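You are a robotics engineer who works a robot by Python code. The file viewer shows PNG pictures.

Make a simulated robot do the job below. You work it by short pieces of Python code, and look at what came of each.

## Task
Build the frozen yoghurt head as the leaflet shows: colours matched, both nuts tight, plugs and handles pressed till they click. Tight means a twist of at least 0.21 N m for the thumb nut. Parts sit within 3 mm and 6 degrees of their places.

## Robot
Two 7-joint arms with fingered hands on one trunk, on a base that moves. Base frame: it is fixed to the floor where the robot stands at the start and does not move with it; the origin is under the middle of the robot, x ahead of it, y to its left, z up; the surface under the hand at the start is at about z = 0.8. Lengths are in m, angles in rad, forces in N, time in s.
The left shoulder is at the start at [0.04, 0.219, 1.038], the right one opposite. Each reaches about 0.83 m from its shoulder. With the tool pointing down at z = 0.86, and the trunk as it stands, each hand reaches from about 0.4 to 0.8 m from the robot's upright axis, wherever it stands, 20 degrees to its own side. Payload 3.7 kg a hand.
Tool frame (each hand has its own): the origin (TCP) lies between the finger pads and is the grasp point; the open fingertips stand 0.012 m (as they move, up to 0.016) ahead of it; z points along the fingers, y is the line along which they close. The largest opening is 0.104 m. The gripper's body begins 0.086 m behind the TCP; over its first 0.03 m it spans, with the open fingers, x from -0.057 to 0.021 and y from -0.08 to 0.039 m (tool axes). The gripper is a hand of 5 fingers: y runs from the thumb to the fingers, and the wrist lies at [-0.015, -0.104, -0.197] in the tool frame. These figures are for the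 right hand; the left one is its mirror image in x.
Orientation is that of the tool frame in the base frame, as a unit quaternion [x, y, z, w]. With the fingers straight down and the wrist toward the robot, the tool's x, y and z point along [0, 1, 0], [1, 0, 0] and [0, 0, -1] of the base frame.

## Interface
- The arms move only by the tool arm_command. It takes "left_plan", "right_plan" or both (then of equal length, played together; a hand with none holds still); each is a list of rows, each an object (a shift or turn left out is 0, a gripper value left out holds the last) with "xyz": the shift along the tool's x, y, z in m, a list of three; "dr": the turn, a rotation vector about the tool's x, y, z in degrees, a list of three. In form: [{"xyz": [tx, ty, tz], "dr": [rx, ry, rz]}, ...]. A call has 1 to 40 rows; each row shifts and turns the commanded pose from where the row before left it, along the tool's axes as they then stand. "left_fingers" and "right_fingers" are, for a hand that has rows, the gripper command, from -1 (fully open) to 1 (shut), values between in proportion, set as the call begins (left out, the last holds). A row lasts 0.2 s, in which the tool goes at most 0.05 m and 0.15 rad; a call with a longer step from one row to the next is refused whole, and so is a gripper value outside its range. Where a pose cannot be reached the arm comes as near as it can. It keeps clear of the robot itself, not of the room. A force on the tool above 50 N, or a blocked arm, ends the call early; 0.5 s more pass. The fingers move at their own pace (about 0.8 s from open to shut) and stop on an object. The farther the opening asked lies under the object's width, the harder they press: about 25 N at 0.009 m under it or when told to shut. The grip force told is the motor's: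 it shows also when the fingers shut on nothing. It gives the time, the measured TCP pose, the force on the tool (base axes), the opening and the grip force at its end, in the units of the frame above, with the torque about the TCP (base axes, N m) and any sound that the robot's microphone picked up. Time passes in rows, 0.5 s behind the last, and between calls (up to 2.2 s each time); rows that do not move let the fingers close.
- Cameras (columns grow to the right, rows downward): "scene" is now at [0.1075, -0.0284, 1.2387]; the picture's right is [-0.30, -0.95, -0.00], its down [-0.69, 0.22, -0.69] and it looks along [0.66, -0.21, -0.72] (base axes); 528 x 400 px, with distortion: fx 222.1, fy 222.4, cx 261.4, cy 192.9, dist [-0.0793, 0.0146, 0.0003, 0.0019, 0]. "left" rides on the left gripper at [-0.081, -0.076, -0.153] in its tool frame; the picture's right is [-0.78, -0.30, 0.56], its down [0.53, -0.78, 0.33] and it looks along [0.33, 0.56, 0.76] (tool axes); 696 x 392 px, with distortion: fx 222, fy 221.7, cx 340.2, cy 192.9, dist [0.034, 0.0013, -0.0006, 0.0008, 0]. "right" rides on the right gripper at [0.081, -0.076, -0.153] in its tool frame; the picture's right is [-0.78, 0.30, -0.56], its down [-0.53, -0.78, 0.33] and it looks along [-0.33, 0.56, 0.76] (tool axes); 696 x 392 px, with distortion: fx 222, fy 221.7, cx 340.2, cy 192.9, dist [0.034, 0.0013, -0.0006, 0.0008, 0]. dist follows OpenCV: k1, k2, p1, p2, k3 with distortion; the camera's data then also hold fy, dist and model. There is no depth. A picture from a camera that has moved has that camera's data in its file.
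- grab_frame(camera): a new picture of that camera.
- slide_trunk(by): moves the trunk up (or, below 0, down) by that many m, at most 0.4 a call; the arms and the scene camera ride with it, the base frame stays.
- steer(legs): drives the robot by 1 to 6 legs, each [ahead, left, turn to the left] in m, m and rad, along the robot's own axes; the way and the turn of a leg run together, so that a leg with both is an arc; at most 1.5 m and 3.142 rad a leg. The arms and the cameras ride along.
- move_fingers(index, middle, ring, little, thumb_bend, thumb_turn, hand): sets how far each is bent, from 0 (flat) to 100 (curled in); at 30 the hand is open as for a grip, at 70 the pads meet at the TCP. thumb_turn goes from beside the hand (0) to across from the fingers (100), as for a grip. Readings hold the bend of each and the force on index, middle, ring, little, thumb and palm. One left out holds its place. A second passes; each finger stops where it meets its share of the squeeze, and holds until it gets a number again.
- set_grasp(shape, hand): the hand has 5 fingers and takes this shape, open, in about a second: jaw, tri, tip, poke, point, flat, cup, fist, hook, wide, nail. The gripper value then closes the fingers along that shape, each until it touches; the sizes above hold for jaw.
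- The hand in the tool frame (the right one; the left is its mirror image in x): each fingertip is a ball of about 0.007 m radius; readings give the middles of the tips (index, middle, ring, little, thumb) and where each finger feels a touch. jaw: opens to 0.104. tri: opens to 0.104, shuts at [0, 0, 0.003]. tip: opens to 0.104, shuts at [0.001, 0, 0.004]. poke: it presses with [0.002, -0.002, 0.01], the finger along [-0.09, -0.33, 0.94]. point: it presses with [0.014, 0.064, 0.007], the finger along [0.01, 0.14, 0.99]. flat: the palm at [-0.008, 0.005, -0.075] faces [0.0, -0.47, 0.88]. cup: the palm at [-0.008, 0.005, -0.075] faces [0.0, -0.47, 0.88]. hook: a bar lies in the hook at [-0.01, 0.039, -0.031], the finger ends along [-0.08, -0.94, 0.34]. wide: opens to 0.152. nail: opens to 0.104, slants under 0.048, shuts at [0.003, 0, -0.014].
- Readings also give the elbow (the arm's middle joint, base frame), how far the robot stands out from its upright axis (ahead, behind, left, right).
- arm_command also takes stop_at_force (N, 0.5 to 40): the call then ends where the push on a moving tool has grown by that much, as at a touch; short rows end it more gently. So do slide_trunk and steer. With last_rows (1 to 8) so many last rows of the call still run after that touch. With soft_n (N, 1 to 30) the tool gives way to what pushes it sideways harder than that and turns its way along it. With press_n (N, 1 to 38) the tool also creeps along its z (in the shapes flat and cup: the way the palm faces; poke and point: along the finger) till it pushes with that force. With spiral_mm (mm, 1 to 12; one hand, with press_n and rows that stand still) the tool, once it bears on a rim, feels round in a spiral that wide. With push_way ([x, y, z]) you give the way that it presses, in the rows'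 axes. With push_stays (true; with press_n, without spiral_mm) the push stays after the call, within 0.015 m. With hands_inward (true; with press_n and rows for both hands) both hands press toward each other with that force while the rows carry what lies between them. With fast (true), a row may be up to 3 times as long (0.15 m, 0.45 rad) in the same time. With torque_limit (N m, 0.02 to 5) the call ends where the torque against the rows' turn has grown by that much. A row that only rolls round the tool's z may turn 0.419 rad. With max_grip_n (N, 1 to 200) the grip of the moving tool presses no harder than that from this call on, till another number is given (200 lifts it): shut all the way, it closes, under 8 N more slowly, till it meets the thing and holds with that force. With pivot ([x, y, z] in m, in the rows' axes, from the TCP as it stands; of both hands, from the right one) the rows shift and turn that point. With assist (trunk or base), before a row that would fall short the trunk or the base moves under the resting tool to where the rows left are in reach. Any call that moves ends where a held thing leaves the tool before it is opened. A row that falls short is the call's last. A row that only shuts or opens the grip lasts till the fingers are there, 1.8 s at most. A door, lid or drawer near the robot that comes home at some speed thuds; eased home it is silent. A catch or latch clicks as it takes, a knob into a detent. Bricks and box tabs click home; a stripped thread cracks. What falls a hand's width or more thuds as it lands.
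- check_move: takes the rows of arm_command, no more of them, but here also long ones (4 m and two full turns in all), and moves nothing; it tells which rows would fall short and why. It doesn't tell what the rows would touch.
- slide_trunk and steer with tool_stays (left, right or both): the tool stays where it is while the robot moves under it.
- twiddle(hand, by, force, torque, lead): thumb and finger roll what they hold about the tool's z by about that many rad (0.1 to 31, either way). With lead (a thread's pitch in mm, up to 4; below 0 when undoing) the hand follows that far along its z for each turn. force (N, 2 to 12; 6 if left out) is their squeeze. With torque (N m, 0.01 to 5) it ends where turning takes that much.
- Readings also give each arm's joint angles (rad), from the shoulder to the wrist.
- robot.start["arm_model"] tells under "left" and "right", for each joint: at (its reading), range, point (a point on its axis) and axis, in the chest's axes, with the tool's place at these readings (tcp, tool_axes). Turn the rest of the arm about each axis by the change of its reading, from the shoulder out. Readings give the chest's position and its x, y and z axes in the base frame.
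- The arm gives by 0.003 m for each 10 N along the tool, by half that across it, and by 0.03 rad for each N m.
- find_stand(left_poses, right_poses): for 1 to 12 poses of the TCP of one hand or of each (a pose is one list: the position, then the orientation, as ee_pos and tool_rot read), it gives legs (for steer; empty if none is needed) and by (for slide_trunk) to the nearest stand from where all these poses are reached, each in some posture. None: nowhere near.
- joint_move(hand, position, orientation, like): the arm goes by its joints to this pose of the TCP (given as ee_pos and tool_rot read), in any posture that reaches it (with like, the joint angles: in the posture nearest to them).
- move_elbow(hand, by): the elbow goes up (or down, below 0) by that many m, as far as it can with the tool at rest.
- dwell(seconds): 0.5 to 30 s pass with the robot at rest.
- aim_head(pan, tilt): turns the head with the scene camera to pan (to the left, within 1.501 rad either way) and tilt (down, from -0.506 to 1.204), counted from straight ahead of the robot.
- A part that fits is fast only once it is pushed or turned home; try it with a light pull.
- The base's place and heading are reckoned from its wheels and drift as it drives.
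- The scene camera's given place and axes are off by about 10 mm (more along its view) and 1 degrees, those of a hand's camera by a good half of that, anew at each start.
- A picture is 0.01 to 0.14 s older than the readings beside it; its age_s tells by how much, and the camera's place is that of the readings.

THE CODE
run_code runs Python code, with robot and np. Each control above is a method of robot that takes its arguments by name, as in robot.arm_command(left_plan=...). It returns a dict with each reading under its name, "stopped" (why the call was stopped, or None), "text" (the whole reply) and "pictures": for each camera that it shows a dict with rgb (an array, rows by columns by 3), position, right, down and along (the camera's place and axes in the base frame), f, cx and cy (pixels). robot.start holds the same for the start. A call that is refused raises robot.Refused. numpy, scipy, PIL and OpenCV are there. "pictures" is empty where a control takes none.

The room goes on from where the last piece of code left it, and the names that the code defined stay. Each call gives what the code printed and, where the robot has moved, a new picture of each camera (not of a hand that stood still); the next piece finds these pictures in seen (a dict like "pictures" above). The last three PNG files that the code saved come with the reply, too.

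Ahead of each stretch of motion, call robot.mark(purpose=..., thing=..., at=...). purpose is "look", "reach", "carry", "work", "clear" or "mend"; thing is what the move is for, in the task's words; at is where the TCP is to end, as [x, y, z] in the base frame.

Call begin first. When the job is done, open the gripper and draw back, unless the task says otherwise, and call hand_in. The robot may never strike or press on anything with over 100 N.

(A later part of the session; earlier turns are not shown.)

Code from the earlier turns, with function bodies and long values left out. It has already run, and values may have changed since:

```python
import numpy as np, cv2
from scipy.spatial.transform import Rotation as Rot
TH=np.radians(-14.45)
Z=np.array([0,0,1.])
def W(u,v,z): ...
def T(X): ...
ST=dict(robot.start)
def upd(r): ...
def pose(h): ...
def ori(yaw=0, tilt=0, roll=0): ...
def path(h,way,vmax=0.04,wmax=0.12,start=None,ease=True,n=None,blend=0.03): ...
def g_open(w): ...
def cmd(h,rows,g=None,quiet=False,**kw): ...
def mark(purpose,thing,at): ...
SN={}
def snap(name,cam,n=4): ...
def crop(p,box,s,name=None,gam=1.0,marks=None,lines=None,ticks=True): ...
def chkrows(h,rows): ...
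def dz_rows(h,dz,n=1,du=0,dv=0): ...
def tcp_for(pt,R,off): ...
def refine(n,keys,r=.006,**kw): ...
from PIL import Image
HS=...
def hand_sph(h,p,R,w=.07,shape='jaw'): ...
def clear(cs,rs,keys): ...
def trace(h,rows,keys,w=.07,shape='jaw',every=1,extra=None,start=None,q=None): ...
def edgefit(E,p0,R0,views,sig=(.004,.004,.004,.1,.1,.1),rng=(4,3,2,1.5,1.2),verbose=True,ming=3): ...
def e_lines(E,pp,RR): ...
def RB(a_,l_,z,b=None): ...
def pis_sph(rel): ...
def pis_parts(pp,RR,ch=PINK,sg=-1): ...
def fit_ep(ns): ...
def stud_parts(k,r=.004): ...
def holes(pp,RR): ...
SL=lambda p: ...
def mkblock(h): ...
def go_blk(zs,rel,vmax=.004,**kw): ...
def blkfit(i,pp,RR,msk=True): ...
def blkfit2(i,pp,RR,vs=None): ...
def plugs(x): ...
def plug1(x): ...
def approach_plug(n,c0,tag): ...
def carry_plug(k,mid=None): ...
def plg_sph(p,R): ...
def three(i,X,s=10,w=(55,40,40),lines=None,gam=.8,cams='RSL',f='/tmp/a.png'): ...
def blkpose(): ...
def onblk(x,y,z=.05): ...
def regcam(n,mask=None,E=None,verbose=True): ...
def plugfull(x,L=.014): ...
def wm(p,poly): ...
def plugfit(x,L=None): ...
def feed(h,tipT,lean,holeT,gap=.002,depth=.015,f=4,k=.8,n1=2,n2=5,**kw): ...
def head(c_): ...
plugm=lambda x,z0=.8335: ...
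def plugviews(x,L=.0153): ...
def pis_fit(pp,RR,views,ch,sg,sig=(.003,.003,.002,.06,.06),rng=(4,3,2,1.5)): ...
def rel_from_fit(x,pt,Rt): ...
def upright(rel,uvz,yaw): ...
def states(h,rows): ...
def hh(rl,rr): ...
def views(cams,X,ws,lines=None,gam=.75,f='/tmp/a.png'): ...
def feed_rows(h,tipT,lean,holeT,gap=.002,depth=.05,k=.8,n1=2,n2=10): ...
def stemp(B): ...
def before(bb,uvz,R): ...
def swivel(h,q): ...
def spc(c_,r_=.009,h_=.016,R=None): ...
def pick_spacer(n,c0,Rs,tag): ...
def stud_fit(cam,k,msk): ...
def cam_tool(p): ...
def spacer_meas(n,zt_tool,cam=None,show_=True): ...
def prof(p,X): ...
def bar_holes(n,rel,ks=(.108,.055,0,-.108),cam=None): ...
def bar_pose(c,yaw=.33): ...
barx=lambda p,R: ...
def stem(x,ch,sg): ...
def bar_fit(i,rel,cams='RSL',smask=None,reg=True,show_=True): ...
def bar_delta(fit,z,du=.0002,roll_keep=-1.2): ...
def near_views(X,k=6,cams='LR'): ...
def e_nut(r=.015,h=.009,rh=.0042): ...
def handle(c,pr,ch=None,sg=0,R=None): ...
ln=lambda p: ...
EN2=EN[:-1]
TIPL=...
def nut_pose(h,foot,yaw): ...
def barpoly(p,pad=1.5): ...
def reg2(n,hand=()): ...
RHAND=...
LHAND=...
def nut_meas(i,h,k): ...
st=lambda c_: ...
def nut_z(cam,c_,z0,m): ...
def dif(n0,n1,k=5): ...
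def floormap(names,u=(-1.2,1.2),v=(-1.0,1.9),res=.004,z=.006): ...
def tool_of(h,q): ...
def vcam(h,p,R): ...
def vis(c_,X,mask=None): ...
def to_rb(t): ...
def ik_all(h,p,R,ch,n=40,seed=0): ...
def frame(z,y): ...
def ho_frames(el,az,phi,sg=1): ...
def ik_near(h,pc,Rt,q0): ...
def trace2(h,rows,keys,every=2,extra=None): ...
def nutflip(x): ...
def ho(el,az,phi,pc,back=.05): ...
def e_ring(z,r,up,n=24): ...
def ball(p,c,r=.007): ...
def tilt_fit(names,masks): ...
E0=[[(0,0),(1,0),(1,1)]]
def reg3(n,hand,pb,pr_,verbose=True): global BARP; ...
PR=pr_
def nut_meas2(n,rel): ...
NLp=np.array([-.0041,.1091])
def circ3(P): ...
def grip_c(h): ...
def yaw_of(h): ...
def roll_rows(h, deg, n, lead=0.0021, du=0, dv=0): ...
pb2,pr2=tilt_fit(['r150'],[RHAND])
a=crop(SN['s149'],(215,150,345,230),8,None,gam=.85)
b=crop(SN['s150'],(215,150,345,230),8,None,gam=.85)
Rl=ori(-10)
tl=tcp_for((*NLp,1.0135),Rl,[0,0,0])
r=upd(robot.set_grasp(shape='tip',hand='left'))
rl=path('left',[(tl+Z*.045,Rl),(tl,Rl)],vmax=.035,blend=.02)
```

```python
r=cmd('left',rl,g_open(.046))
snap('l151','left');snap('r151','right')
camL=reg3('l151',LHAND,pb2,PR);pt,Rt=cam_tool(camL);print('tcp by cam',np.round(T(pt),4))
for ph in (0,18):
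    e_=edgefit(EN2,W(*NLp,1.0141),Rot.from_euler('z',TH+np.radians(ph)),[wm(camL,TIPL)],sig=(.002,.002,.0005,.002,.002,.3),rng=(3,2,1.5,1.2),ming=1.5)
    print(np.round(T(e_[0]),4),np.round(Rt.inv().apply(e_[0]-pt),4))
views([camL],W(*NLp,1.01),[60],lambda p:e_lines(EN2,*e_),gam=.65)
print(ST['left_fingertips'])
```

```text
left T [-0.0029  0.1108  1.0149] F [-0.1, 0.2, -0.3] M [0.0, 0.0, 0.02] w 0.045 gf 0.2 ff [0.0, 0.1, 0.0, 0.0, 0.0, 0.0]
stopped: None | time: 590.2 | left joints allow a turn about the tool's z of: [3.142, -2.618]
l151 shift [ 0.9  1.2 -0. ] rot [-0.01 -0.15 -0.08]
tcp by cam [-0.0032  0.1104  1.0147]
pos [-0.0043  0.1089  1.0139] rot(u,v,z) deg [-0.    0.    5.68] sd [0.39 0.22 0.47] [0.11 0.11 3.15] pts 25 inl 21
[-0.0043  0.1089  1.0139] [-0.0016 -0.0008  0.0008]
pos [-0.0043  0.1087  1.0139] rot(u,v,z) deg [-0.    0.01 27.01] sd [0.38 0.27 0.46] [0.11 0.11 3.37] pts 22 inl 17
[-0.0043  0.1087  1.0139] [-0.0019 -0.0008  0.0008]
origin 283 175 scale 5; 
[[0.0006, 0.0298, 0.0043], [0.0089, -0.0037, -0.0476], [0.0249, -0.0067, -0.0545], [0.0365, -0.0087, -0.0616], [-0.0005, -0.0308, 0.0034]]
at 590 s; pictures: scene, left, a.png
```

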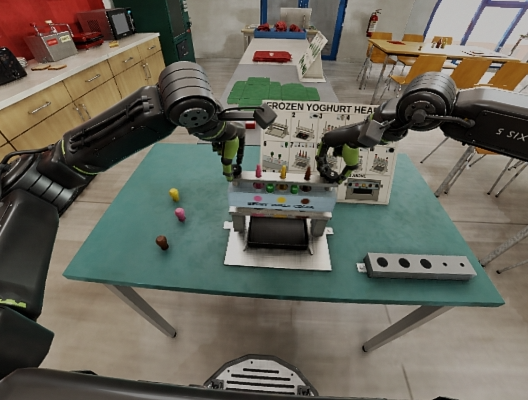

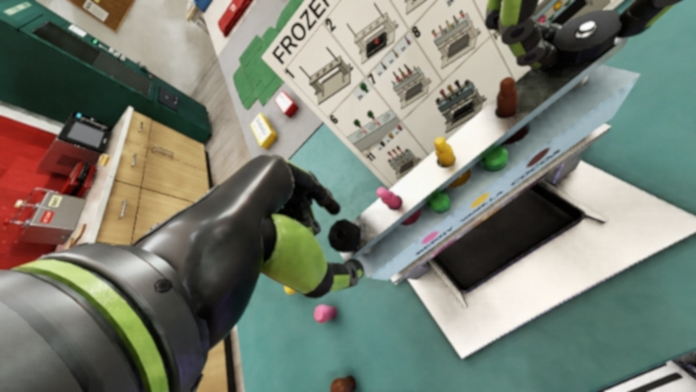

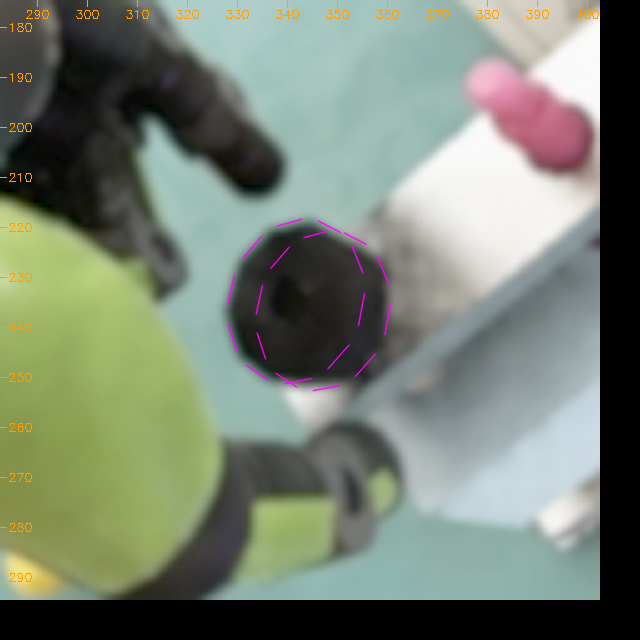

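```python
mark('work','left thumb nut',W(*NLp,1.009))
r=cmd('left',[dict(xyz=[-.0017,-.0005,.001])],None)
r=upd(robot.twiddle(hand='left',by=13.0,force=6,lead=2.1));print(r['text'][:300]);print(r['stopped'],np.round(T(pose('left')[0]),4),r['left_moment'],r['left_force'],r['right_moment'],r['right_force'])
print({k:v for k,v in r.items() if not k.startswith(('left_','right_')) and k not in('text','pictures')})
snap('l152','left');snap('r152','right');snap('s152','scene')
crop(SN['r152'],(190,0,390,200),5,'/tmp/b.png',gam=.8)
```

```text
left T [-0.0049  0.1086  1.0129] F [-0.4, 0.4, -1.5] M [0.0, 0.0, -0.01] w 0.045 gf 0.1 ff [0.1, 0.0, 0.0, 0.0, 0.0, 0.0]
stopped: None | time: 590.7 | left joints allow a turn about the tool's z of: [3.316, -2.618]
time: 642.5
left_ee_pos: [0.4997, 0.0457, 1.0131]
left_tool_rot: [0.967, 0.253, 0.0, -0.002]
left_force: [-0.1, 0.3, 0.6]
left_mean force: [-0.18, 0.13, 0.18]
left_moment: [0.0, 0.0, 0.01]
left_grip_width: 0.0322
left_gripper_force: 0.0
left_shape: tip
left_bend: [56.0, 93.0, 95.0, 96.0, 58.0, 100.0
None [-0.003   0.1081  1.0131] [0.0, 0.0, 0.01] [-0.1, 0.3, 0.6] [0.03, 0.02, 0.03] [0.4, -1.4, 0.6]
{'stopped': None, 'time': 642.5, 'trunk travel left (down, up)': [-0.341, 0.131], 'robot x, y, heading': [0.0094, 0.0903, -0.245], 'stands out': [0.545, 0.379, 0.462, 0.524], 'chest position': [0.0139, 0.088, 1.1011], 'chest axes': [[0.97, -0.2432, -0.0023], [0.2433, 0.97, 0.0007], [0.002, -0.0013, 1.0]], 'head pan, tilt': [0.051, 0.78], 'fingers rolled': 13.003, 'strokes': 21}
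/tmp/b.png origin 190 0 scale 5
at 643 s; pictures: scene, left, b.png
```

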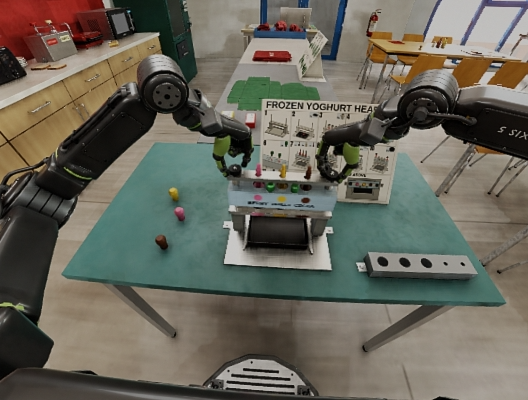

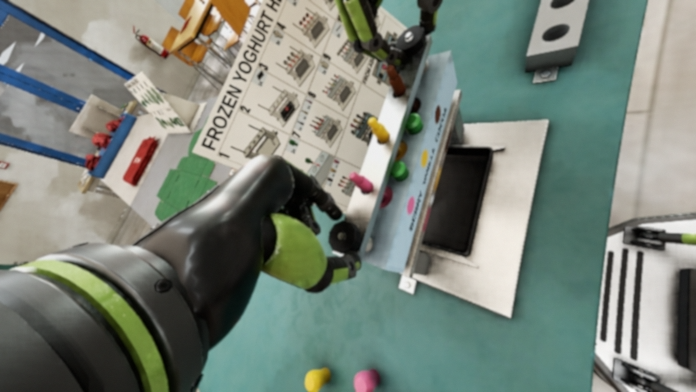

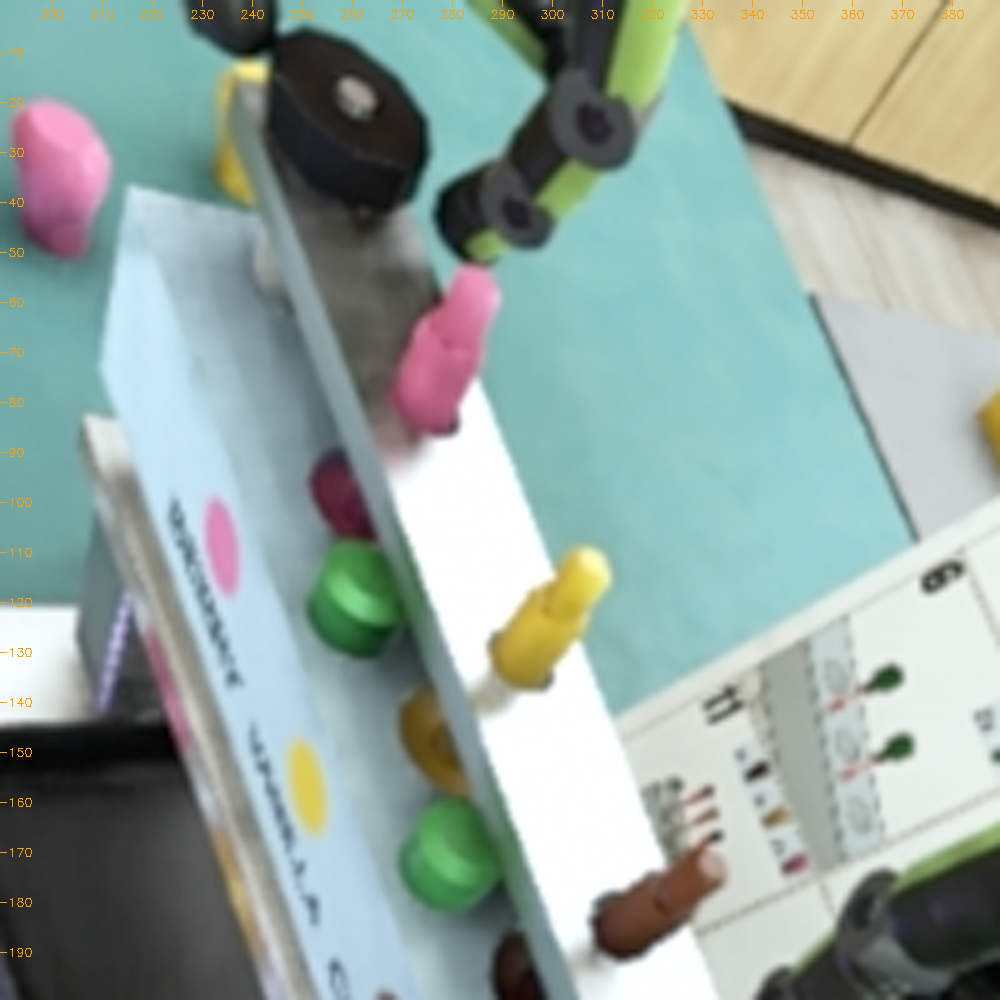

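```python
print(r['text']);print(yaw_of('left'))
camL=reg3('l152',LHAND,pb2,PR);pt,Rt=cam_tool(camL);print('tcp by cam',np.round(T(pt),4))
camR=reg3('r152',RHAND,pb2,PR);camR0=reg3('r150',RHAND,pb2,PR)
for nm,cm in(('before',camR0),('after',camR)):
  for ph in(0,18):
    e_=edgefit(EN2,W(*NLp,1.0141 if nm=='before' else 1.012),Rot.from_euler('z',TH+np.radians(ph)),[wm(cm,RHAND)],sig=(.0003,.0003,.004,.002,.002,.3),rng=(3,2,1.5,1.2),ming=1.5)
for ph in(0,18):
    e_=edgefit(EN2,W(*NLp,1.012),Rot.from_euler('z',TH+np.radians(ph)),[wm(camR,RHAND),wm(camL,TIPL)],sig=(.002,.002,.004,.002,.002,.3),rng=(3,2,1.5,1.2),ming=1.5)
views([camL,camR],W(*NLp,1.01),[45,35],lambda p:e_lines(EN2,*e_),gam=.6)
```

```text
time: 642.5
left_ee_pos: [0.4997, 0.0457, 1.0131]
left_tool_rot: [0.967, 0.253, 0.0, -0.002]
left_force: [-0.1, 0.3, 0.6]
left_mean force: [-0.18, 0.13, 0.18]
left_moment: [0.0, 0.0, 0.01]
left_grip_width: 0.0322
left_gripper_force: 0.0
left_shape: tip
left_bend: [56.0, 93.0, 95.0, 96.0, 58.0, 100.0]
left_finger forces: [0.1, 0.1, 0.0, 0.0, 0.0, 0.0]
left_fingertips: [[0.0004, 0.0236, 0.0043], [0.0087, -0.0041, -0.0479], [0.0247, -0.0065, -0.0565], [0.0365, -0.0087, -0.0616], [0.0006, -0.0253, 0.0022]]
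left_joint angles: [1.374, 0.606, -0.934, 1.847, 1.326, -1.508, 0.312]
left_elbow: [0.404, 0.3885, 1.0616]
right_ee_pos: [0.4467, -0.1624, 1.0075]
right_tool_rot: [0.515, 0.857, 0.0, 0.003]
right_force: [0.4, -1.4, 0.6]
right_mean force: [0.38, -1.82, 0.27]
right_moment: [0.03, 0.02, 0.03]
right_grip_width: 0.017
right_gripper_force: 19.4
right_shape: tri
right_bend: [63.0, 64.0, 100.0, 100.0, 60.0, 100.0]
right_finger forces: [11.4, 6.8, 0.0, 0.0, 19.4, 0.0]
right_fingertips: [[0.0099, 0.0159, 0.0035], [-0.0092, 0.0133, 0.0045], [-0.0262, -0.0052, -0.0658], [-0.0368, -0.0055, -0.0698], [0.0007, -0.0205, 0.002]]
right_touch: [[0.0089, 0.0105, 0.0039], [-0.0069, 0.0101, 0.0036], -, -, [0.0019, -0.0154, 0.0028]]
right_joint angles: [2.086, 0.876, -1.881, 1.904, -1.422, 0.929, -2.841]
right_elbow: [0.1265, -0.4027, 1.2013]
trunk travel left (down, up): [-0.341, 0.131]
robot x, y, heading: [0.0094, 0.0903, -0.245]
stands out: [0.545, 0.379, 0.462, 0.524]
chest position: [0.0139, 0.088, 1.1011]
chest axes: [[0.97, -0.2432, -0.0023], [0.2433, 0.97, 0.0007], [0.002, -0.0013, 1.0]]
head pan, tilt: [0.051, 0.78]
fingers rolled: 13.003
strokes: 21
-45.910732500802304
l152 shift [ 0.2  0.2 -0.5] rot [ 0.   -0.13 -0.08]
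tcp by cam [-0.0027  0.1092  1.0126]
r152 shift [ 1.  -0.1 -0.3] rot [ 0.06 -0.17 -0.1 ]
r150 shift [ 0.  0. -0.] rot [ 0.  0. -0.]
pos [-0.0041  0.109   1.0137] rot(u,v,z) deg [ 0.01 -0.01 -8.8 ] sd [0.23 0.22 0.22] [0.11 0.11 2.56] pts 40 inl 33
pos [-0.004   0.1089  1.0138] rot(u,v,z) deg [ 0.01 -0.01 24.45] sd [0.23 0.23 0.21] [0.11 0.11 2.94] pts 38 inl 32
pos [-0.0045  0.1093  1.0111] rot(u,v,z) deg [ 0.02 -0.01 -0.41] sd [0.22 0.22 0.21] [0.11 0.11 2.35] pts 48 inl 46
pos [-0.0044  0.1092  1.0111] rot(u,v,z) deg [ 0.02 -0.02 23.74] sd [0.24 0.24 0.22] [0.11 0.11 3.15] pts 39 inl 35
pos [-0.0043  0.11    1.0105] rot(u,v,z) deg [ 0.02 -0.01 -0.47] sd [0.18 0.19 0.19] [0.11 0.11 2.01] pts 66 inl 63
pos [-0.0045  0.1098  1.0108] rot(u,v,z) deg [ 0.02 -0.02 23.44] sd [0.22 0.19 0.2 ] [0.11 0.11 2.39] pts 62 inl 53
origin 296 190 scale 7; origin 225 0 scale 9;
at 643 s; pictures: a.png
```

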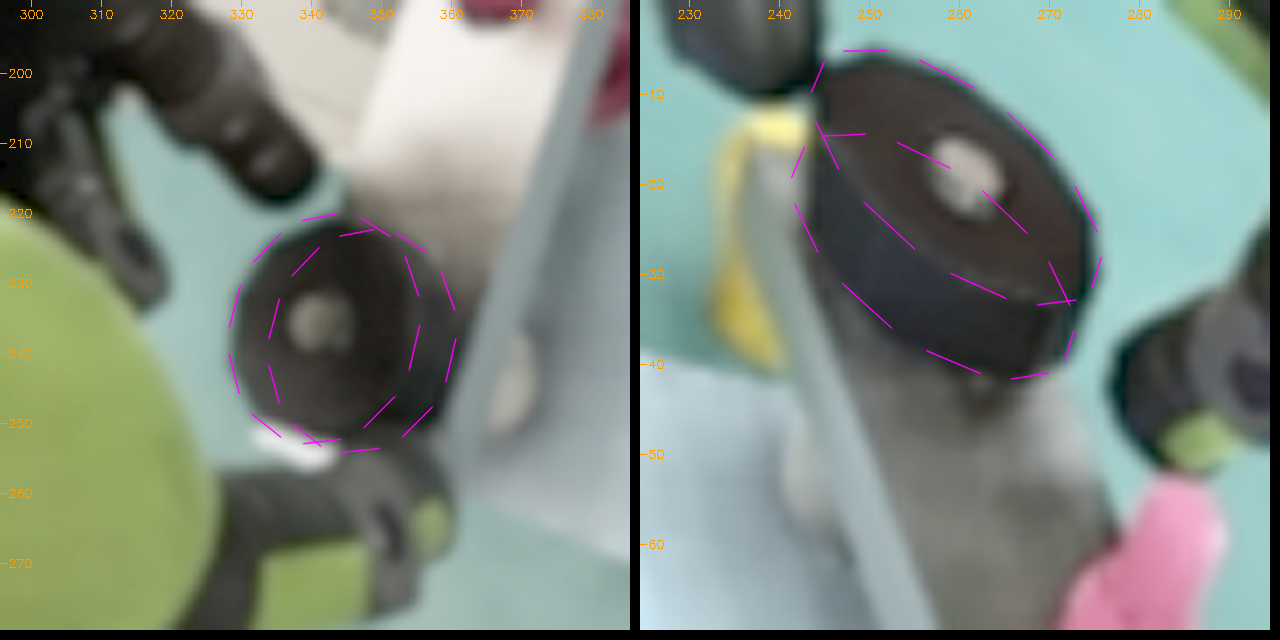

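```python
pr_,Rr_=pose('right');cr,r2=hand_sph('right',pr_,Rr_,.03,'tri')
for yw in range(-90,121,15):
    R_=ori(yw);p_=tcp_for((*NLp,1.010),R_,[0,-.001,0]);cl,r1=hand_sph('left',p_,R_,.044,'tri')
    d=(np.linalg.norm(cl[:,None]-cr[None],axis=2)-r1[:,None]-r2[None]).min()
    print(yw,'hh %.3f'%d,clear(cl,r1,['stems','leaf','bar']))
rows=roll_rows('left',-120,8,lead=0);print(chkrows('left',rows));trace2('left',rows,['leaf','stems'],every=1)
print(HS)
```

```text
-90 hh 0.106 {'stems': (-0.0, 16), 'leaf': (0.172, 22), 'bar': (0.003, 15)}
-75 hh 0.106 {'stems': (-0.004, 16), 'leaf': (0.171, 22), 'bar': (0.002, 18)}
-60 hh 0.108 {'stems': (0.004, 16), 'leaf': (0.173, 22), 'bar': (0.004, 15)}
-45 hh 0.114 {'stems': (0.015, 15), 'leaf': (0.171, 19), 'bar': (0.002, 15)}
-30 hh 0.119 {'stems': (0.023, 15), 'leaf': (0.168, 19), 'bar': (0.004, 15)}
-15 hh 0.093 {'stems': (0.031, 15), 'leaf': (0.168, 19), 'bar': (0.008, 15)}
0 hh 0.073 {'stems': (0.039, 15), 'leaf': (0.168, 16), 'bar': (0.01, 15)}
15 hh 0.067 {'stems': (0.039, 12), 'leaf': (0.17, 16), 'bar': (0.008, 18)}
30 hh 0.074 {'stems': (0.031, 12), 'leaf': (0.174, 15), 'bar': (0.005, 18)}
45 hh 0.066 {'stems': (0.022, 13), 'leaf': (0.178, 15), 'bar': (0.006, 12)}
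60 hh 0.064 {'stems': (0.013, 13), 'leaf': (0.184, 15), 'bar': (0.004, 12)}
75 hh 0.063 {'stems': (0.005, 13), 'leaf': (0.191, 15), 'bar': (0.006, 12)}
90 hh 0.073 {'stems': (0.002, 13), 'leaf': (0.183, 10), 'bar': (0.004, 12)}
105 hh 0.078 {'stems': (0.005, 13), 'leaf': (0.168, 10), 'bar': (0.006, 12)}
120 hh 0.085 {'stems': (0.013, 13), 'leaf': (0.16, 10), 'bar': (0.004, 12)}
every row is in reach
left fingertips at the last pose, as now bent (base frame): [[0.511, 0.067, 1.009], [0.489, 0.047, 1.061], [0.474, 0.053, 1.069], [0.464, 0.057, 1.075], [0.486, 0.024, 1.01]]
0 [ 1.39  0.58 -0.97  1.91  1.18 -1.59  0.62] 0.0 [ 0.31  0.38 -0.04] {'leaf': (0.167, 19), 'stems': (0.022, 15)}
1 [ 1.48  0.57 -1.08  1.94  1.1  -1.66  0.93] 0.0 [ 0.32  0.38 -0.02] {'leaf': (0.167, 19), 'stems': (0.031, 15)}
2 [ 1.68  0.56 -1.33  1.94  1.14 -1.66  1.28] 0.0 [0.32 0.37 0.04] {'leaf': (0.167, 16), 'stems': (0.039, 15)}
3 [ 1.88  0.5  -1.57  1.91  1.24 -1.66  1.6 ] 0.0 [0.31 0.35 0.09] {'leaf': (0.169, 16), 'stems': (0.039, 12)}
4 [ 2.04  0.39 -1.76  1.83  1.38 -1.66  1.88] 0.0 [0.31 0.32 0.13] {'leaf': (0.173, 15), 'stems': (0.031, 12)}
5 [ 2.16  0.28 -1.92  1.74  1.55 -1.66  2.09] 0.0 [0.3  0.29 0.17] {'leaf': (0.178, 15), 'stems': (0.022, 13)}
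6 [ 2.24  0.16 -2.06  1.62  1.74 -1.66  2.26] 0.0 [0.29 0.25 0.19] {'leaf': (0.184, 15), 'stems': (0.011, 13)}
7 [ 2.3   0.03 -2.2   1.48  1.96 -1.66  2.39] 0.0 [0.28 0.22 0.2 ] {'leaf': (0.191, 15), 'stems': (0.002, 13)}
min clearance 0.002 end [ 2.3   0.03 -2.2   1.48  1.96 -1.66  2.39]
[((-0.015, -0.104, -0.197), 0.05), ((-0.015, -0.083, -0.168), 0.042), ((-0.015, -0.062, -0.141), 0.037), ((-0.015, -0.045, -0.118), 0.034), ((-0.015, -0.02, -0.1), 0.033), ((-0.03, 0.01, -0.088), 0.027), ((-0.003, 0.01, -0.088), 0.027), ((-0.035, 0.04, -0.07), 0.02), ((0, 0.04, -0.07), 0.022), ((0.002, -0.035, -0.068), 0.024), ((0.085, -0.08, -0.159), 0.027), ((0.05, -0.075, -0.158), 0.018)]
at 643 s; pictures: scene
```

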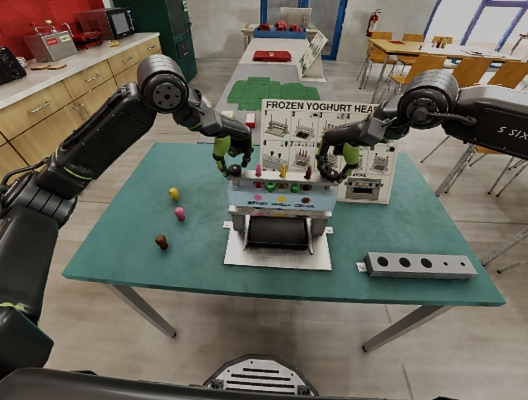

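```python
NLp=np.array([-.0043,.1092]);R55=ori(55);t55=tcp_for((*NLp,1.0108),R55,[0,-.001,0])
pl,Rl0=pose('left')
mark('reach','left thumb nut',t55)
rows=path('left',[(pl+Z*.012,ori(-35)),(t55+Z*.028,R55)],vmax=.02,wmax=.145,blend=.006)
print(len(rows));trace2('left',rows,['stems','nuts'],every=0)
r=cmd('left',rows,g_open(.044))
r=upd(robot.set_grasp(shape='tri',hand='left'));print(r['stopped'])
pl,Rl0=pose('left');print(np.round(T(pl),4),yaw_of('left'))
snap('l153','left');camL=reg3('l153',LHAND,pb2,PR);pt,Rt=cam_tool(camL);print('tcp by cam',np.round(T(pt),4))
```

```text
14
min clearance 0.008 end [ 2.29  0.18 -2.04  1.63  1.75 -1.66  2.17]
left T [-0.0031  0.1102  1.0391] F [0.9, -0.7, -1.0] M [0.03, -0.01, 0.03] w 0.0423 gf 0.1 ff [0.0, 0.0, 0.0, 0.1, 0.1, 0.1]
stopped: None | time: 645.7 | left joints allow a turn about the tool's z of: [3.84, -1.396]
None
[-0.0032  0.1103  1.0393] 55.11917771168237
l153 shift [0.5 1.  0.2] rot [ 0.03 -0.01  0.1 ]
tcp by cam [-0.0042  0.1108  1.0394]
at 647 s; pictures: scene, left
```

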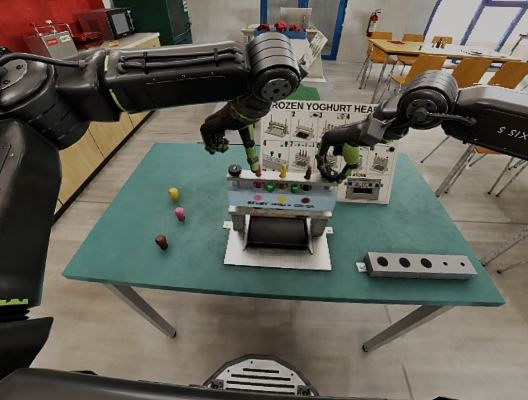

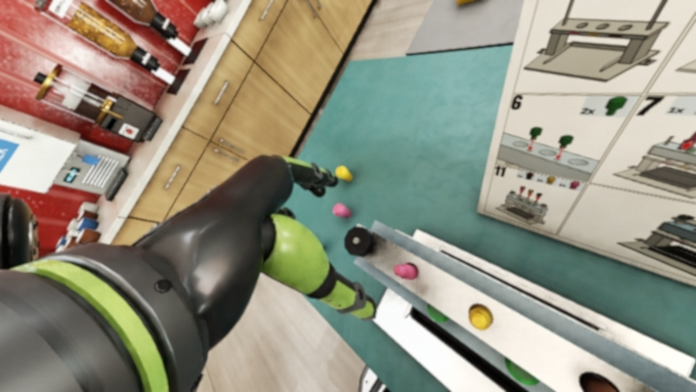

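```python
d=T(t55)-T(pt);print(d)
r=cmd('left',dz_rows('left',d[2],4,d[0],d[1]),g_open(.044))
mark('work','left thumb nut',t55)
S0=[dict(xyz=[0,0,0])]
r=cmd('left',S0*2,1,max_grip_n=14);cL=grip_c('left');print(ST['left_touch'])
```

```text
[ 0.0005 -0.0007 -0.0286]
left T [-0.003   0.1079  1.009 ] F [-0.5, 0.2, -0.5] M [-0.01, -0.01, -0.02] w 0.0492 gf 4.2 ff [0.0, 0.0, 0.1, 0.0, 0.0, 0.1]
stopped: None | time: 648.2 | left joints allow a turn about the tool's z of: [4.538, -1.396]
left T [-0.0029  0.1081  1.0091] F [0.7, -1.0, 0.1] M [-0.03, 0.01, 0.04] w 0.0215 gf 10.3 ff [5.1, 3.3, 0.1, 0.1, 8.0, 0.1]
stopped: None | time: 649.9 | left joints allow a turn about the tool's z of: [4.538, -1.396]
touch (array([-0.001 , -0.0004]), np.float64(0.014370637410960924)) tips (array([ 0.0002, -0.0008]), np.float64(0.02011770119918336))
[[-0.008, 0.0121, 0.004], [0.0066, 0.0118, 0.0043], None, None, [0.0007, -0.0147, 0.0028]]
at 650 s; pictures: scene, left
```

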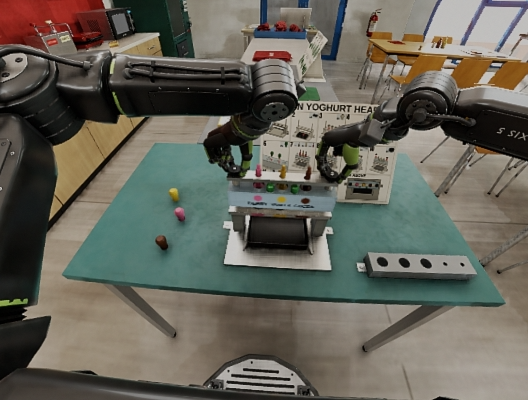

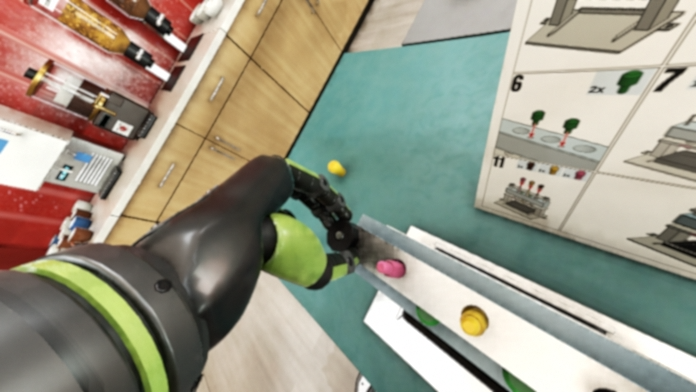

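```python
def back_rows(h,deg,n,dz=0):
    R=pose(h)[1];ax=R.inv().apply(-Z)
    return [dict(xyz=[float(x) for x in -ax*dz/n],dr=[float(x) for x in -ax*deg/n])]*n
r=cmd('left',roll_rows('left',103,6,lead=.0017),None,pivot=[0,-.0008,0],torque_limit=.1)
print(yaw_of('left'),r.get('heard'),r['right_moment']);cL=grip_c('left')
snap('r154','right');camR=reg3('r154',RHAND,pb2,PR)
crop(SN['r154'],(190,0,390,200),5,'/tmp/b.png',gam=.8)
```

```text
left T [-0.0052  0.1073  1.0106] F [-2.5, -1.1, 0.8] M [-0.04, 0.02, 0.12] w 0.0207 gf 14.3 ff [7.1, 8.0, 0.0, 0.1, 13.0, 0.0]
stopped: stopped in row 5 (left hand): the torque grew by the amount asked; the commanded pose is now the measured one | time: 651.9 | left joints allow a turn about the tool's z of: [3.142, -2.618] | stopped in row 5 (left hand): the torque grew by the amount asked; the commanded pose is now the measured one
-16.569052518313438 None [-0.01, -0.04, 0.0]
touch (array([-0.0004, -0.0005]), np.float64(0.014451339272703865)) tips (array([ 0.0014, -0.0008]), np.float64(0.019501465244557255))
r154 shift [ 1.  -0.3 -0.2] rot [ 0.1  -0.15 -0.08]
/tmp/b.png origin 190 0 scale 5
at 652 s; pictures: scene, left, b.png
```

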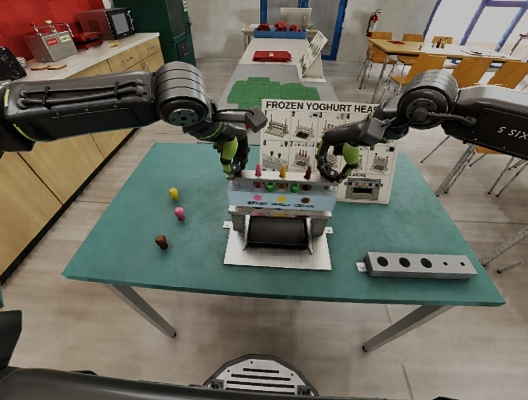

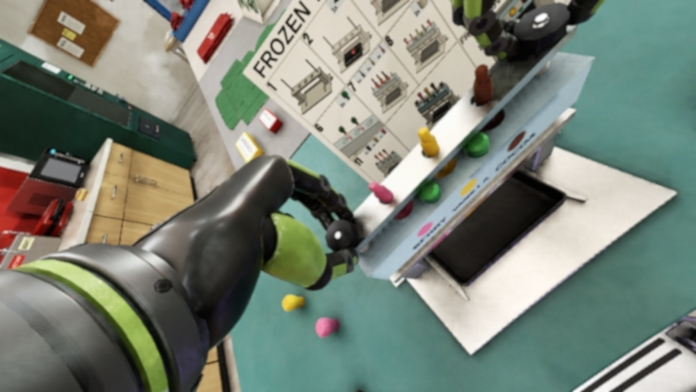

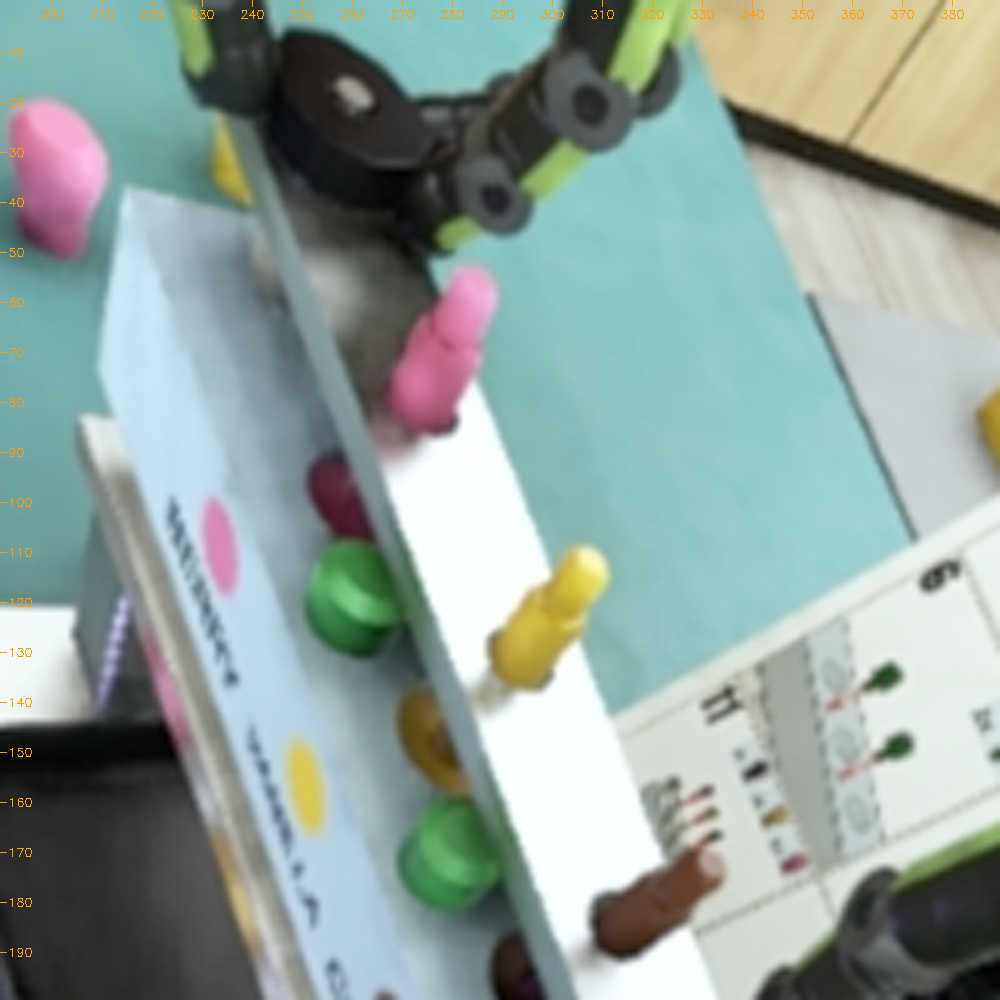

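```python
snap('l154','left');snap('s154','scene')
refine('l154',[]);refine('s154',[])
pb5,pr5=tilt_fit(['l154','r154'],[LHAND,RHAND])
_=tilt_fit(['l154'],[LHAND]);_=tilt_fit(['r154'],[RHAND]);_=tilt_fit(['s154'],[E0])
a=[crop(SN[n],(222,155,262,195),14,None,gam=.7) for n in('s150','s152','s154')]
Image.fromarray(np.hstack(a)).save('/tmp/a.png')
a=[crop(SN[n],(225,0,285,60),9,None,gam=.55) for n in('r150','r152','r154')]
Image.fromarray(np.hstack(a)).save('/tmp/b.png')
crop(SN['l154'],(480,0,600,100),8,'/tmp/c.png',gam=.6)
```

```text
l154 refined on 10 [ 0.2  0.5 -0.4  1.1  0.1  0.3]
s154 refined on 14 [-0.  -0.1 -0.1 -0.1  0.2 -0.1]
pos [-0.0054  0.0015  0.9172] rot(u,v,z) deg [0.29 0.01 0.3 ] sd [0.05 0.07 0.11] [0.07 0.07 0.03] pts 378 inl 342
pos [-0.005   0.002   0.9962] rot(u,v,z) deg [ 0.27 -1.27 90.49] sd [0.09 0.07 0.14] [0.14 0.26 0.08] pts 415 inl 311
block top at studs L,R [np.float64(0.9678), np.float64(0.9667)] bar top L,R [np.float64(0.9981), np.float64(0.9944)]
pos [-0.0052  0.0008  0.9168] rot(u,v,z) deg [0.55 0.13 0.41] sd [0.07 0.1  0.2 ] [0.12 0.1  0.04] pts 191 inl 186
pos [-0.0051  0.0019  0.9965] rot(u,v,z) deg [ 1.38 -1.77 91.03] sd [0.21 0.17 0.43] [0.21 0.37 0.11] pts 212 inl 160
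block top at studs L,R [np.float64(0.9678), np.float64(0.9658)] bar top L,R [np.float64(1.0003), np.float64(0.9928)]
pos [-0.0053  0.002   0.9166] rot(u,v,z) deg [0.41 0.01 0.31] sd [0.11 0.09 0.22] [0.13 0.1  0.05] pts 187 inl 186
pos [-0.0062  0.0012  0.9977] rot(u,v,z) deg [-1.46  2.17 88.49] sd [0.39 0.18 0.52] [0.2  0.41 0.15] pts 216 inl 183
block top at studs L,R [np.float64(0.9674), np.float64(0.9658)] bar top L,R [np.float64(0.9934), np.float64(1.0021)]
pos [-0.0045  0.0008  0.917 ] rot(u,v,z) deg [ 0.5  -0.42  0.2 ] sd [0.46 0.26 0.53] [0.31 0.28 0.3 ] pts 238 inl 212
pos [-0.0043  0.0015  0.9951] rot(u,v,z) deg [-1.34 -1.96 90.01] sd [0.77 0.29 0.67] [0.51 0.53 0.58] pts 269 inl 239
block top at studs L,R [np.float64(0.9679), np.float64(0.966)] bar top L,R [np.float64(0.9958), np.float64(0.9943)]
/tmp/c.png origin 480 0 scale 8
at 652 s; pictures: a.png, b.png, c.png
```

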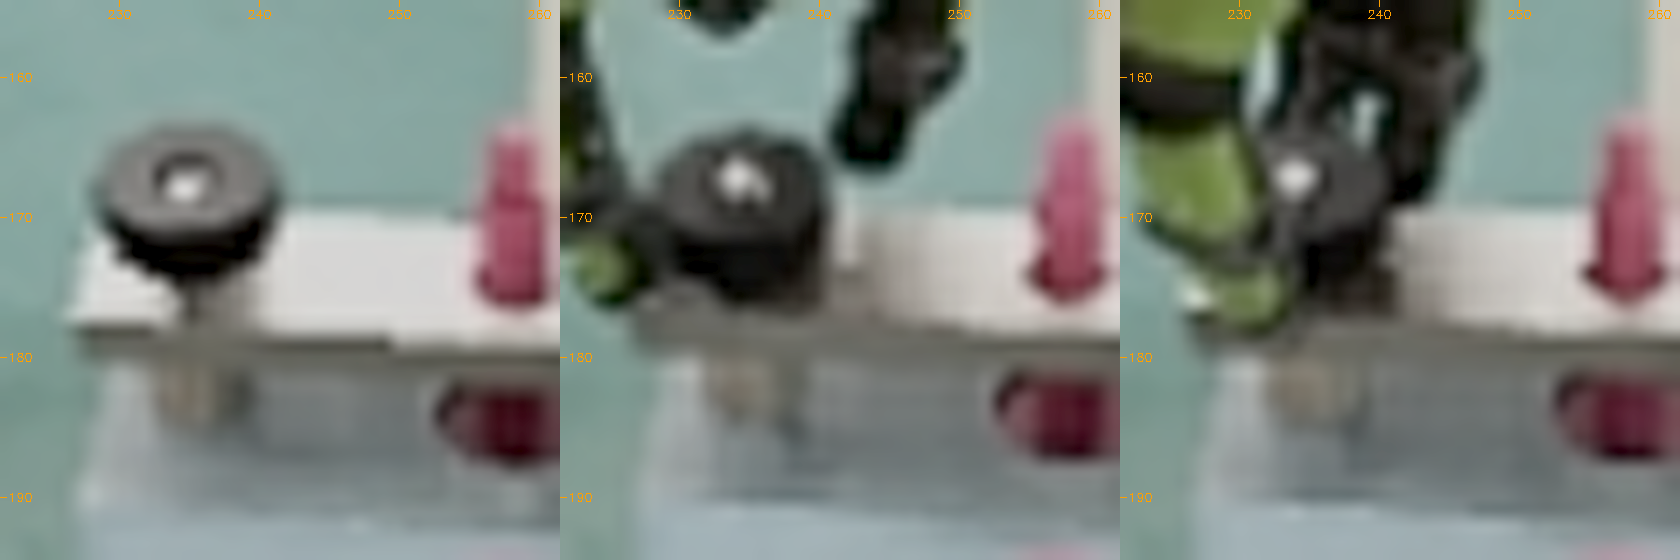

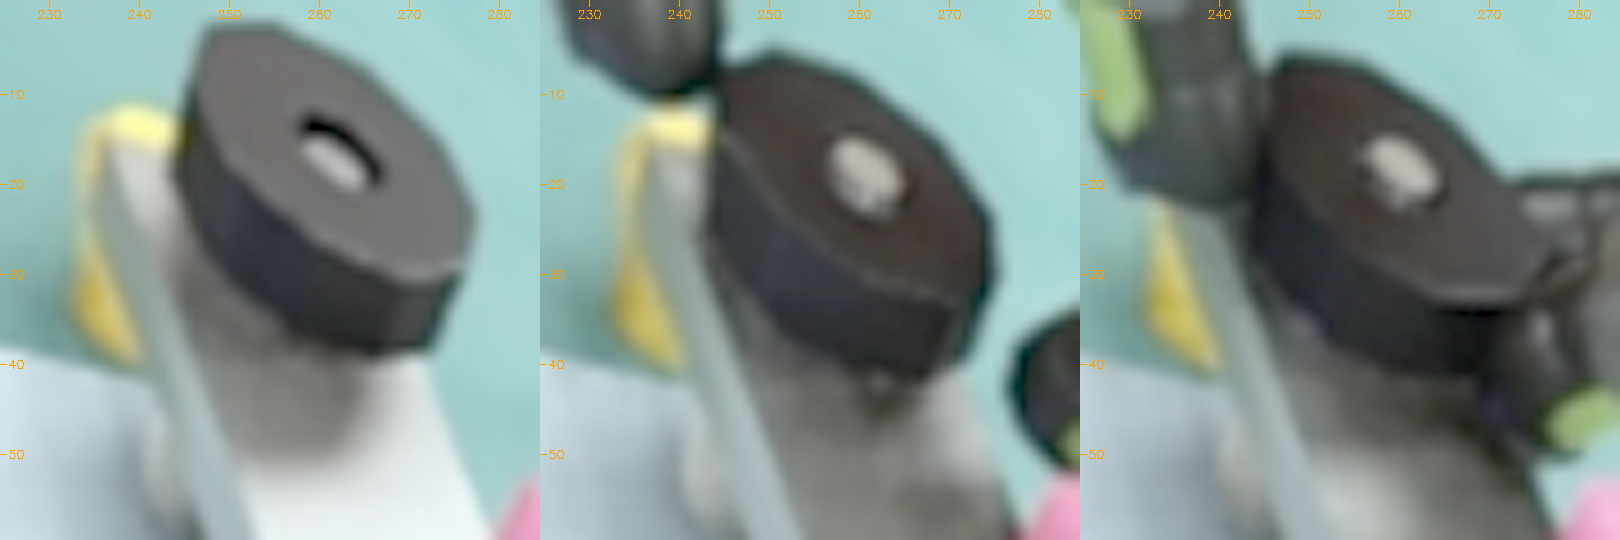

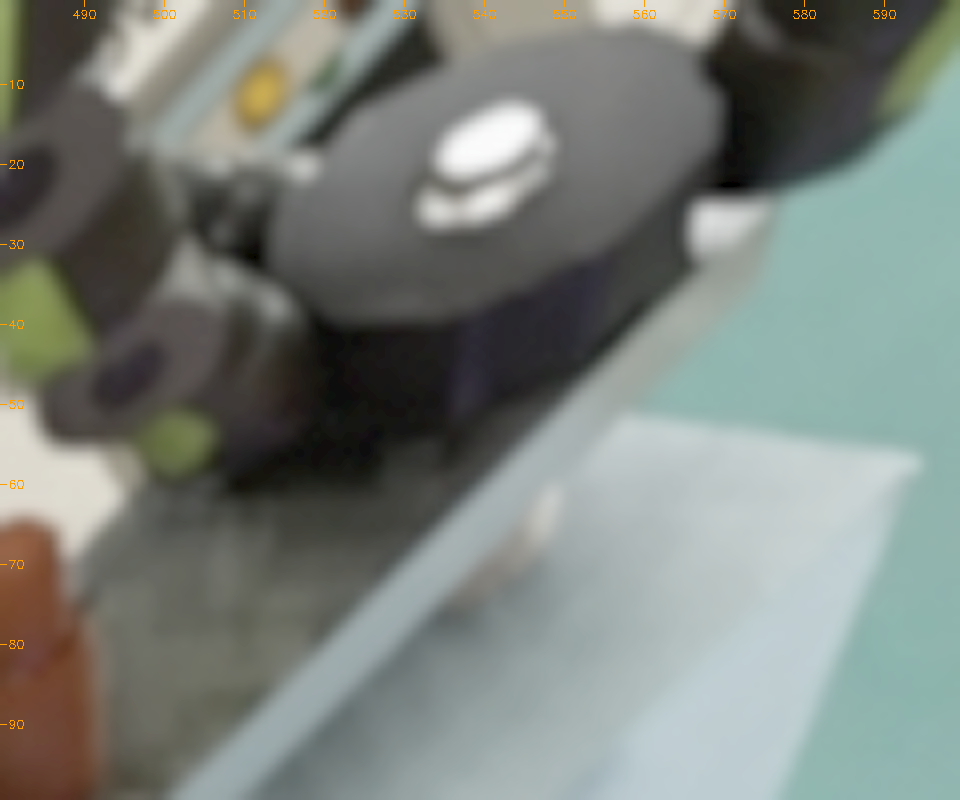

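```python
def tstat(h):
    print('yaw %.1f'%yaw_of(h),'M',ST[h+'_moment'],'F',ST[h+'_force'],'tips',[ST[h+'_fingertips'][i][:2] for i in(0,1,4)],'heard',r.get('heard'))
r=cmd('left',S0+roll_rows('left',15,4,lead=.0017),1,max_grip_n=25,pivot=[0,-.0008,0],torque_limit=.16);tstat('left');print(r['right_moment'])
snap('l155','left');snap('r155','right')
a=[crop(SN[n],(225,0,285,60),9,None,gam=.55) for n in('r154','r155')]+[crop(SN[n],(312,205,372,265),9,None,gam=.5) for n in('l154','l155')]
Image.fromarray(np.vstack([np.hstack(a[:2]),np.hstack(a[2:])])).save('/tmp/b.png')
```

```text
left T [-0.0052  0.1074  1.0107] F [-2.0, 0.8, 0.1] M [0.03, -0.01, 0.14] w 0.0189 gf 25.2 ff [13.7, 14.0, 0.0, 0.0, 22.8, 0.0]
stopped: None | time: 653.3 | left joints allow a turn about the tool's z of: [2.967, -2.967]
yaw -31.1 M [0.03, -0.01, 0.14] F [-2.0, 0.8, 0.1] tips [[-0.0083, 0.0149], [0.0102, 0.0169], [-0.0012, -0.0189]] heard None
[0.0, -0.01, -0.01]
at 653 s; pictures: scene, left, b.png
```

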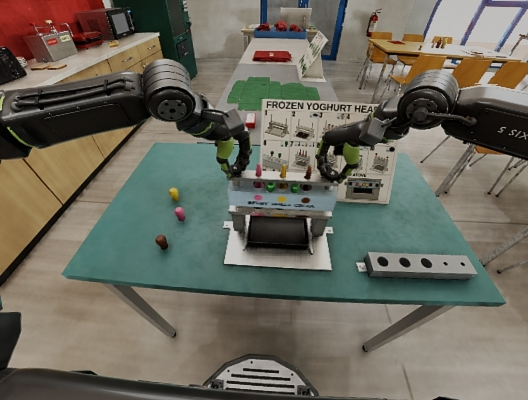

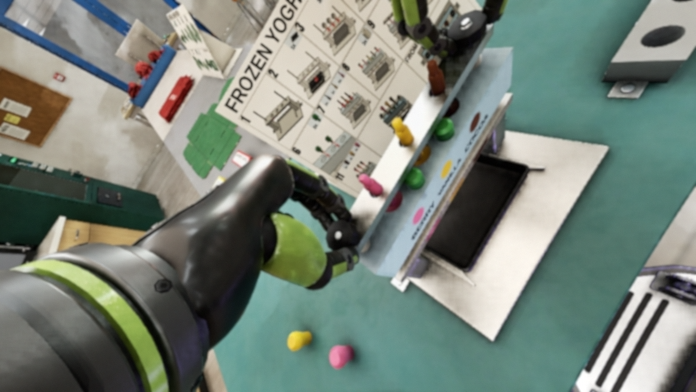

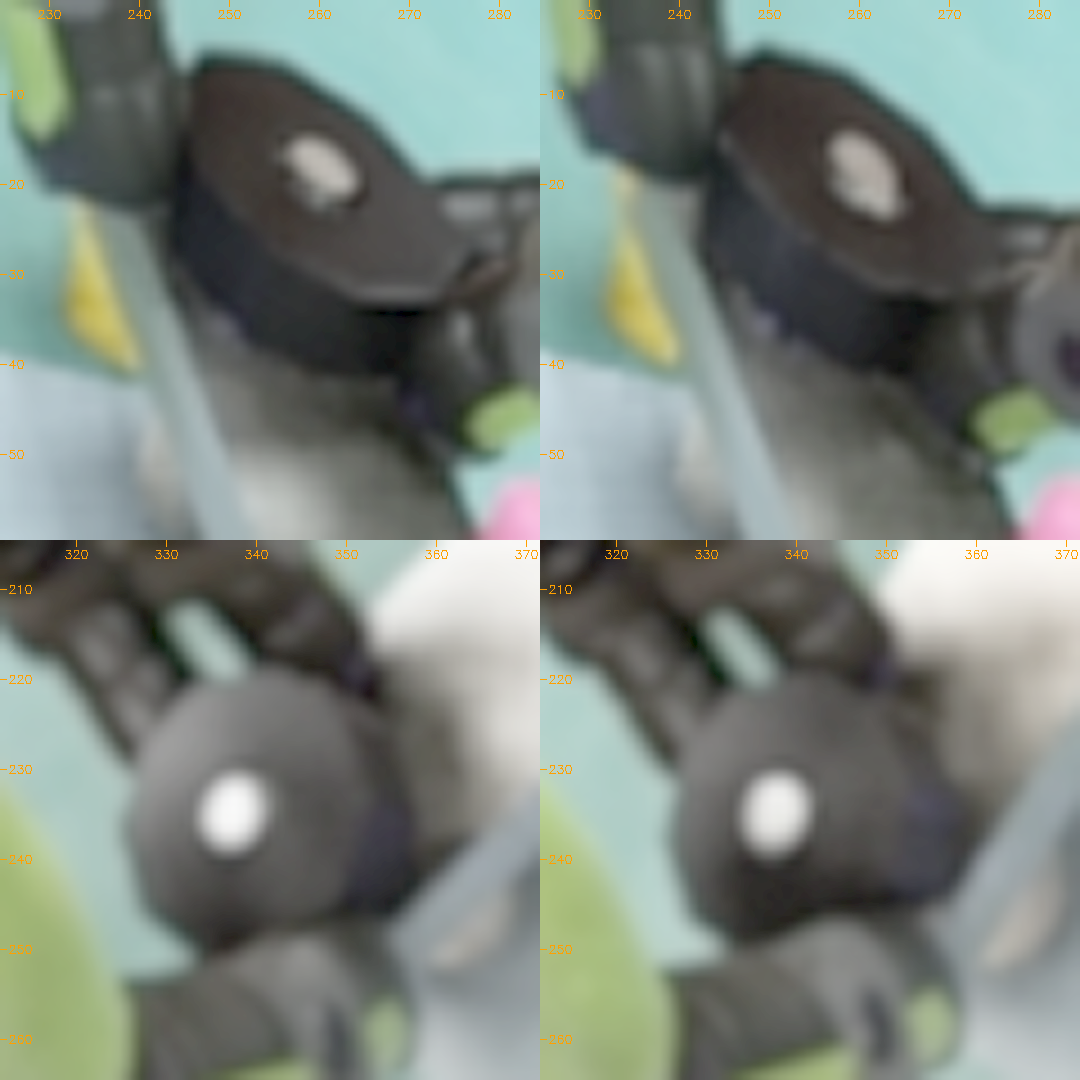

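```python
r=cmd('left',roll_rows('left',17,3,lead=.0017),None,pivot=[0,-.0008,0],torque_limit=.14);tstat('left')
r=cmd('left',S0*2+back_rows('left',101,5),g_open(.044),pivot=[0,-.0008,0]);tstat('left')
snap('l156','left');snap('r156','right')
camL=reg3('l156',LHAND,pb5,PR);pt,Rt=cam_tool(camL);print('tcp by cam',np.round(T(pt),4))
camR=reg3('r156',RHAND,pb5,PR)
for ph in(0,18):
    e_=edgefit(EN2,W(*NLp,1.0105),Rot.from_euler('z',TH+np.radians(ph)),[wm(camR,RHAND),wm(camL,TIPL)],sig=(.002,.002,.004,.002,.002,.3),rng=(3,2,1.5,1.2),ming=1.5);print(np.round(Rt.inv().apply(e_[0]-pt),4))
views([camL,camR],W(*NLp,1.01),[45,35],lambda p:e_lines(EN2,*e_),gam=.6)
_=tilt_fit(['r156'],[RHAND])
```

```text
left T [-0.0059  0.109   1.0103] F [-2.6, 3.0, 0.4] M [0.0, -0.04, 0.17] w 0.0183 gf 25.1 ff [11.6, 11.7, 0.0, 0.0, 24.6, 0.1]
stopped: None | time: 654.5 | left joints allow a turn about the tool's z of: [2.618, -3.142]
yaw -48.5 M [0.0, -0.04, 0.17] F [-2.6, 3.0, 0.4] tips [[-0.0094, 0.0144], [0.0094, 0.0164], [-0.0002, -0.0197]] heard None
left T [-0.0042  0.1087  1.0109] F [-0.1, -0.2, -0.4] M [0.01, 0.04, 0.01] w 0.0445 gf 0.2 ff [0.0, 0.0, 0.0, 0.0, 0.0, 0.0]
stopped: None | time: 657.2 | left joints allow a turn about the tool's z of: [4.363, -1.396]
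yaw 52.5 M [0.01, 0.04, 0.01] F [-0.1, -0.2, -0.4] tips [[-0.0087, 0.0277], [0.0082, 0.0297], [-0.0005, -0.0307]] heard None
l156 shift [-0.8  1.1  0.4] rot [ 0.03 -0.01  0.04]
tcp by cam [-0.0059  0.1095  1.0111]
r156 shift [-0.1  0.4  0.1] rot [-0.11 -0.02  0.07]
pos [-0.0052  0.1097  1.0101] rot(u,v,z) deg [-0.   -0.01  1.61] sd [0.22 0.29 0.33] [0.11 0.11 2.49] pts 58 inl 48
[-0.0004  0.0006  0.001 ]
pos [-0.005   0.1092  1.0106] rot(u,v,z) deg [-0.01 -0.02 20.71] sd [0.24 0.29 0.32] [0.11 0.11 2.35] pts 54 inl 43
[-0.0009  0.0003  0.0004]
origin 295 188 scale 7; origin 226 0 scale 9; 
pos [-0.0053  0.0012  0.9168] rot(u,v,z) deg [0.58 0.12 0.29] sd [0.1  0.09 0.22] [0.12 0.09 0.05] pts 200 inl 195
pos [-0.0058  0.0006  0.9974] rot(u,v,z) deg [-0.67 -0.12 89.65] sd [0.37 0.19 0.5 ] [0.18 0.4  0.13] pts 218 inl 192
block top at studs L,R [np.float64(0.9679), np.float64(0.9657)] bar top L,R [np.float64(0.9967), np.float64(0.998)]
at 657 s; pictures: scene, left, a.png
```

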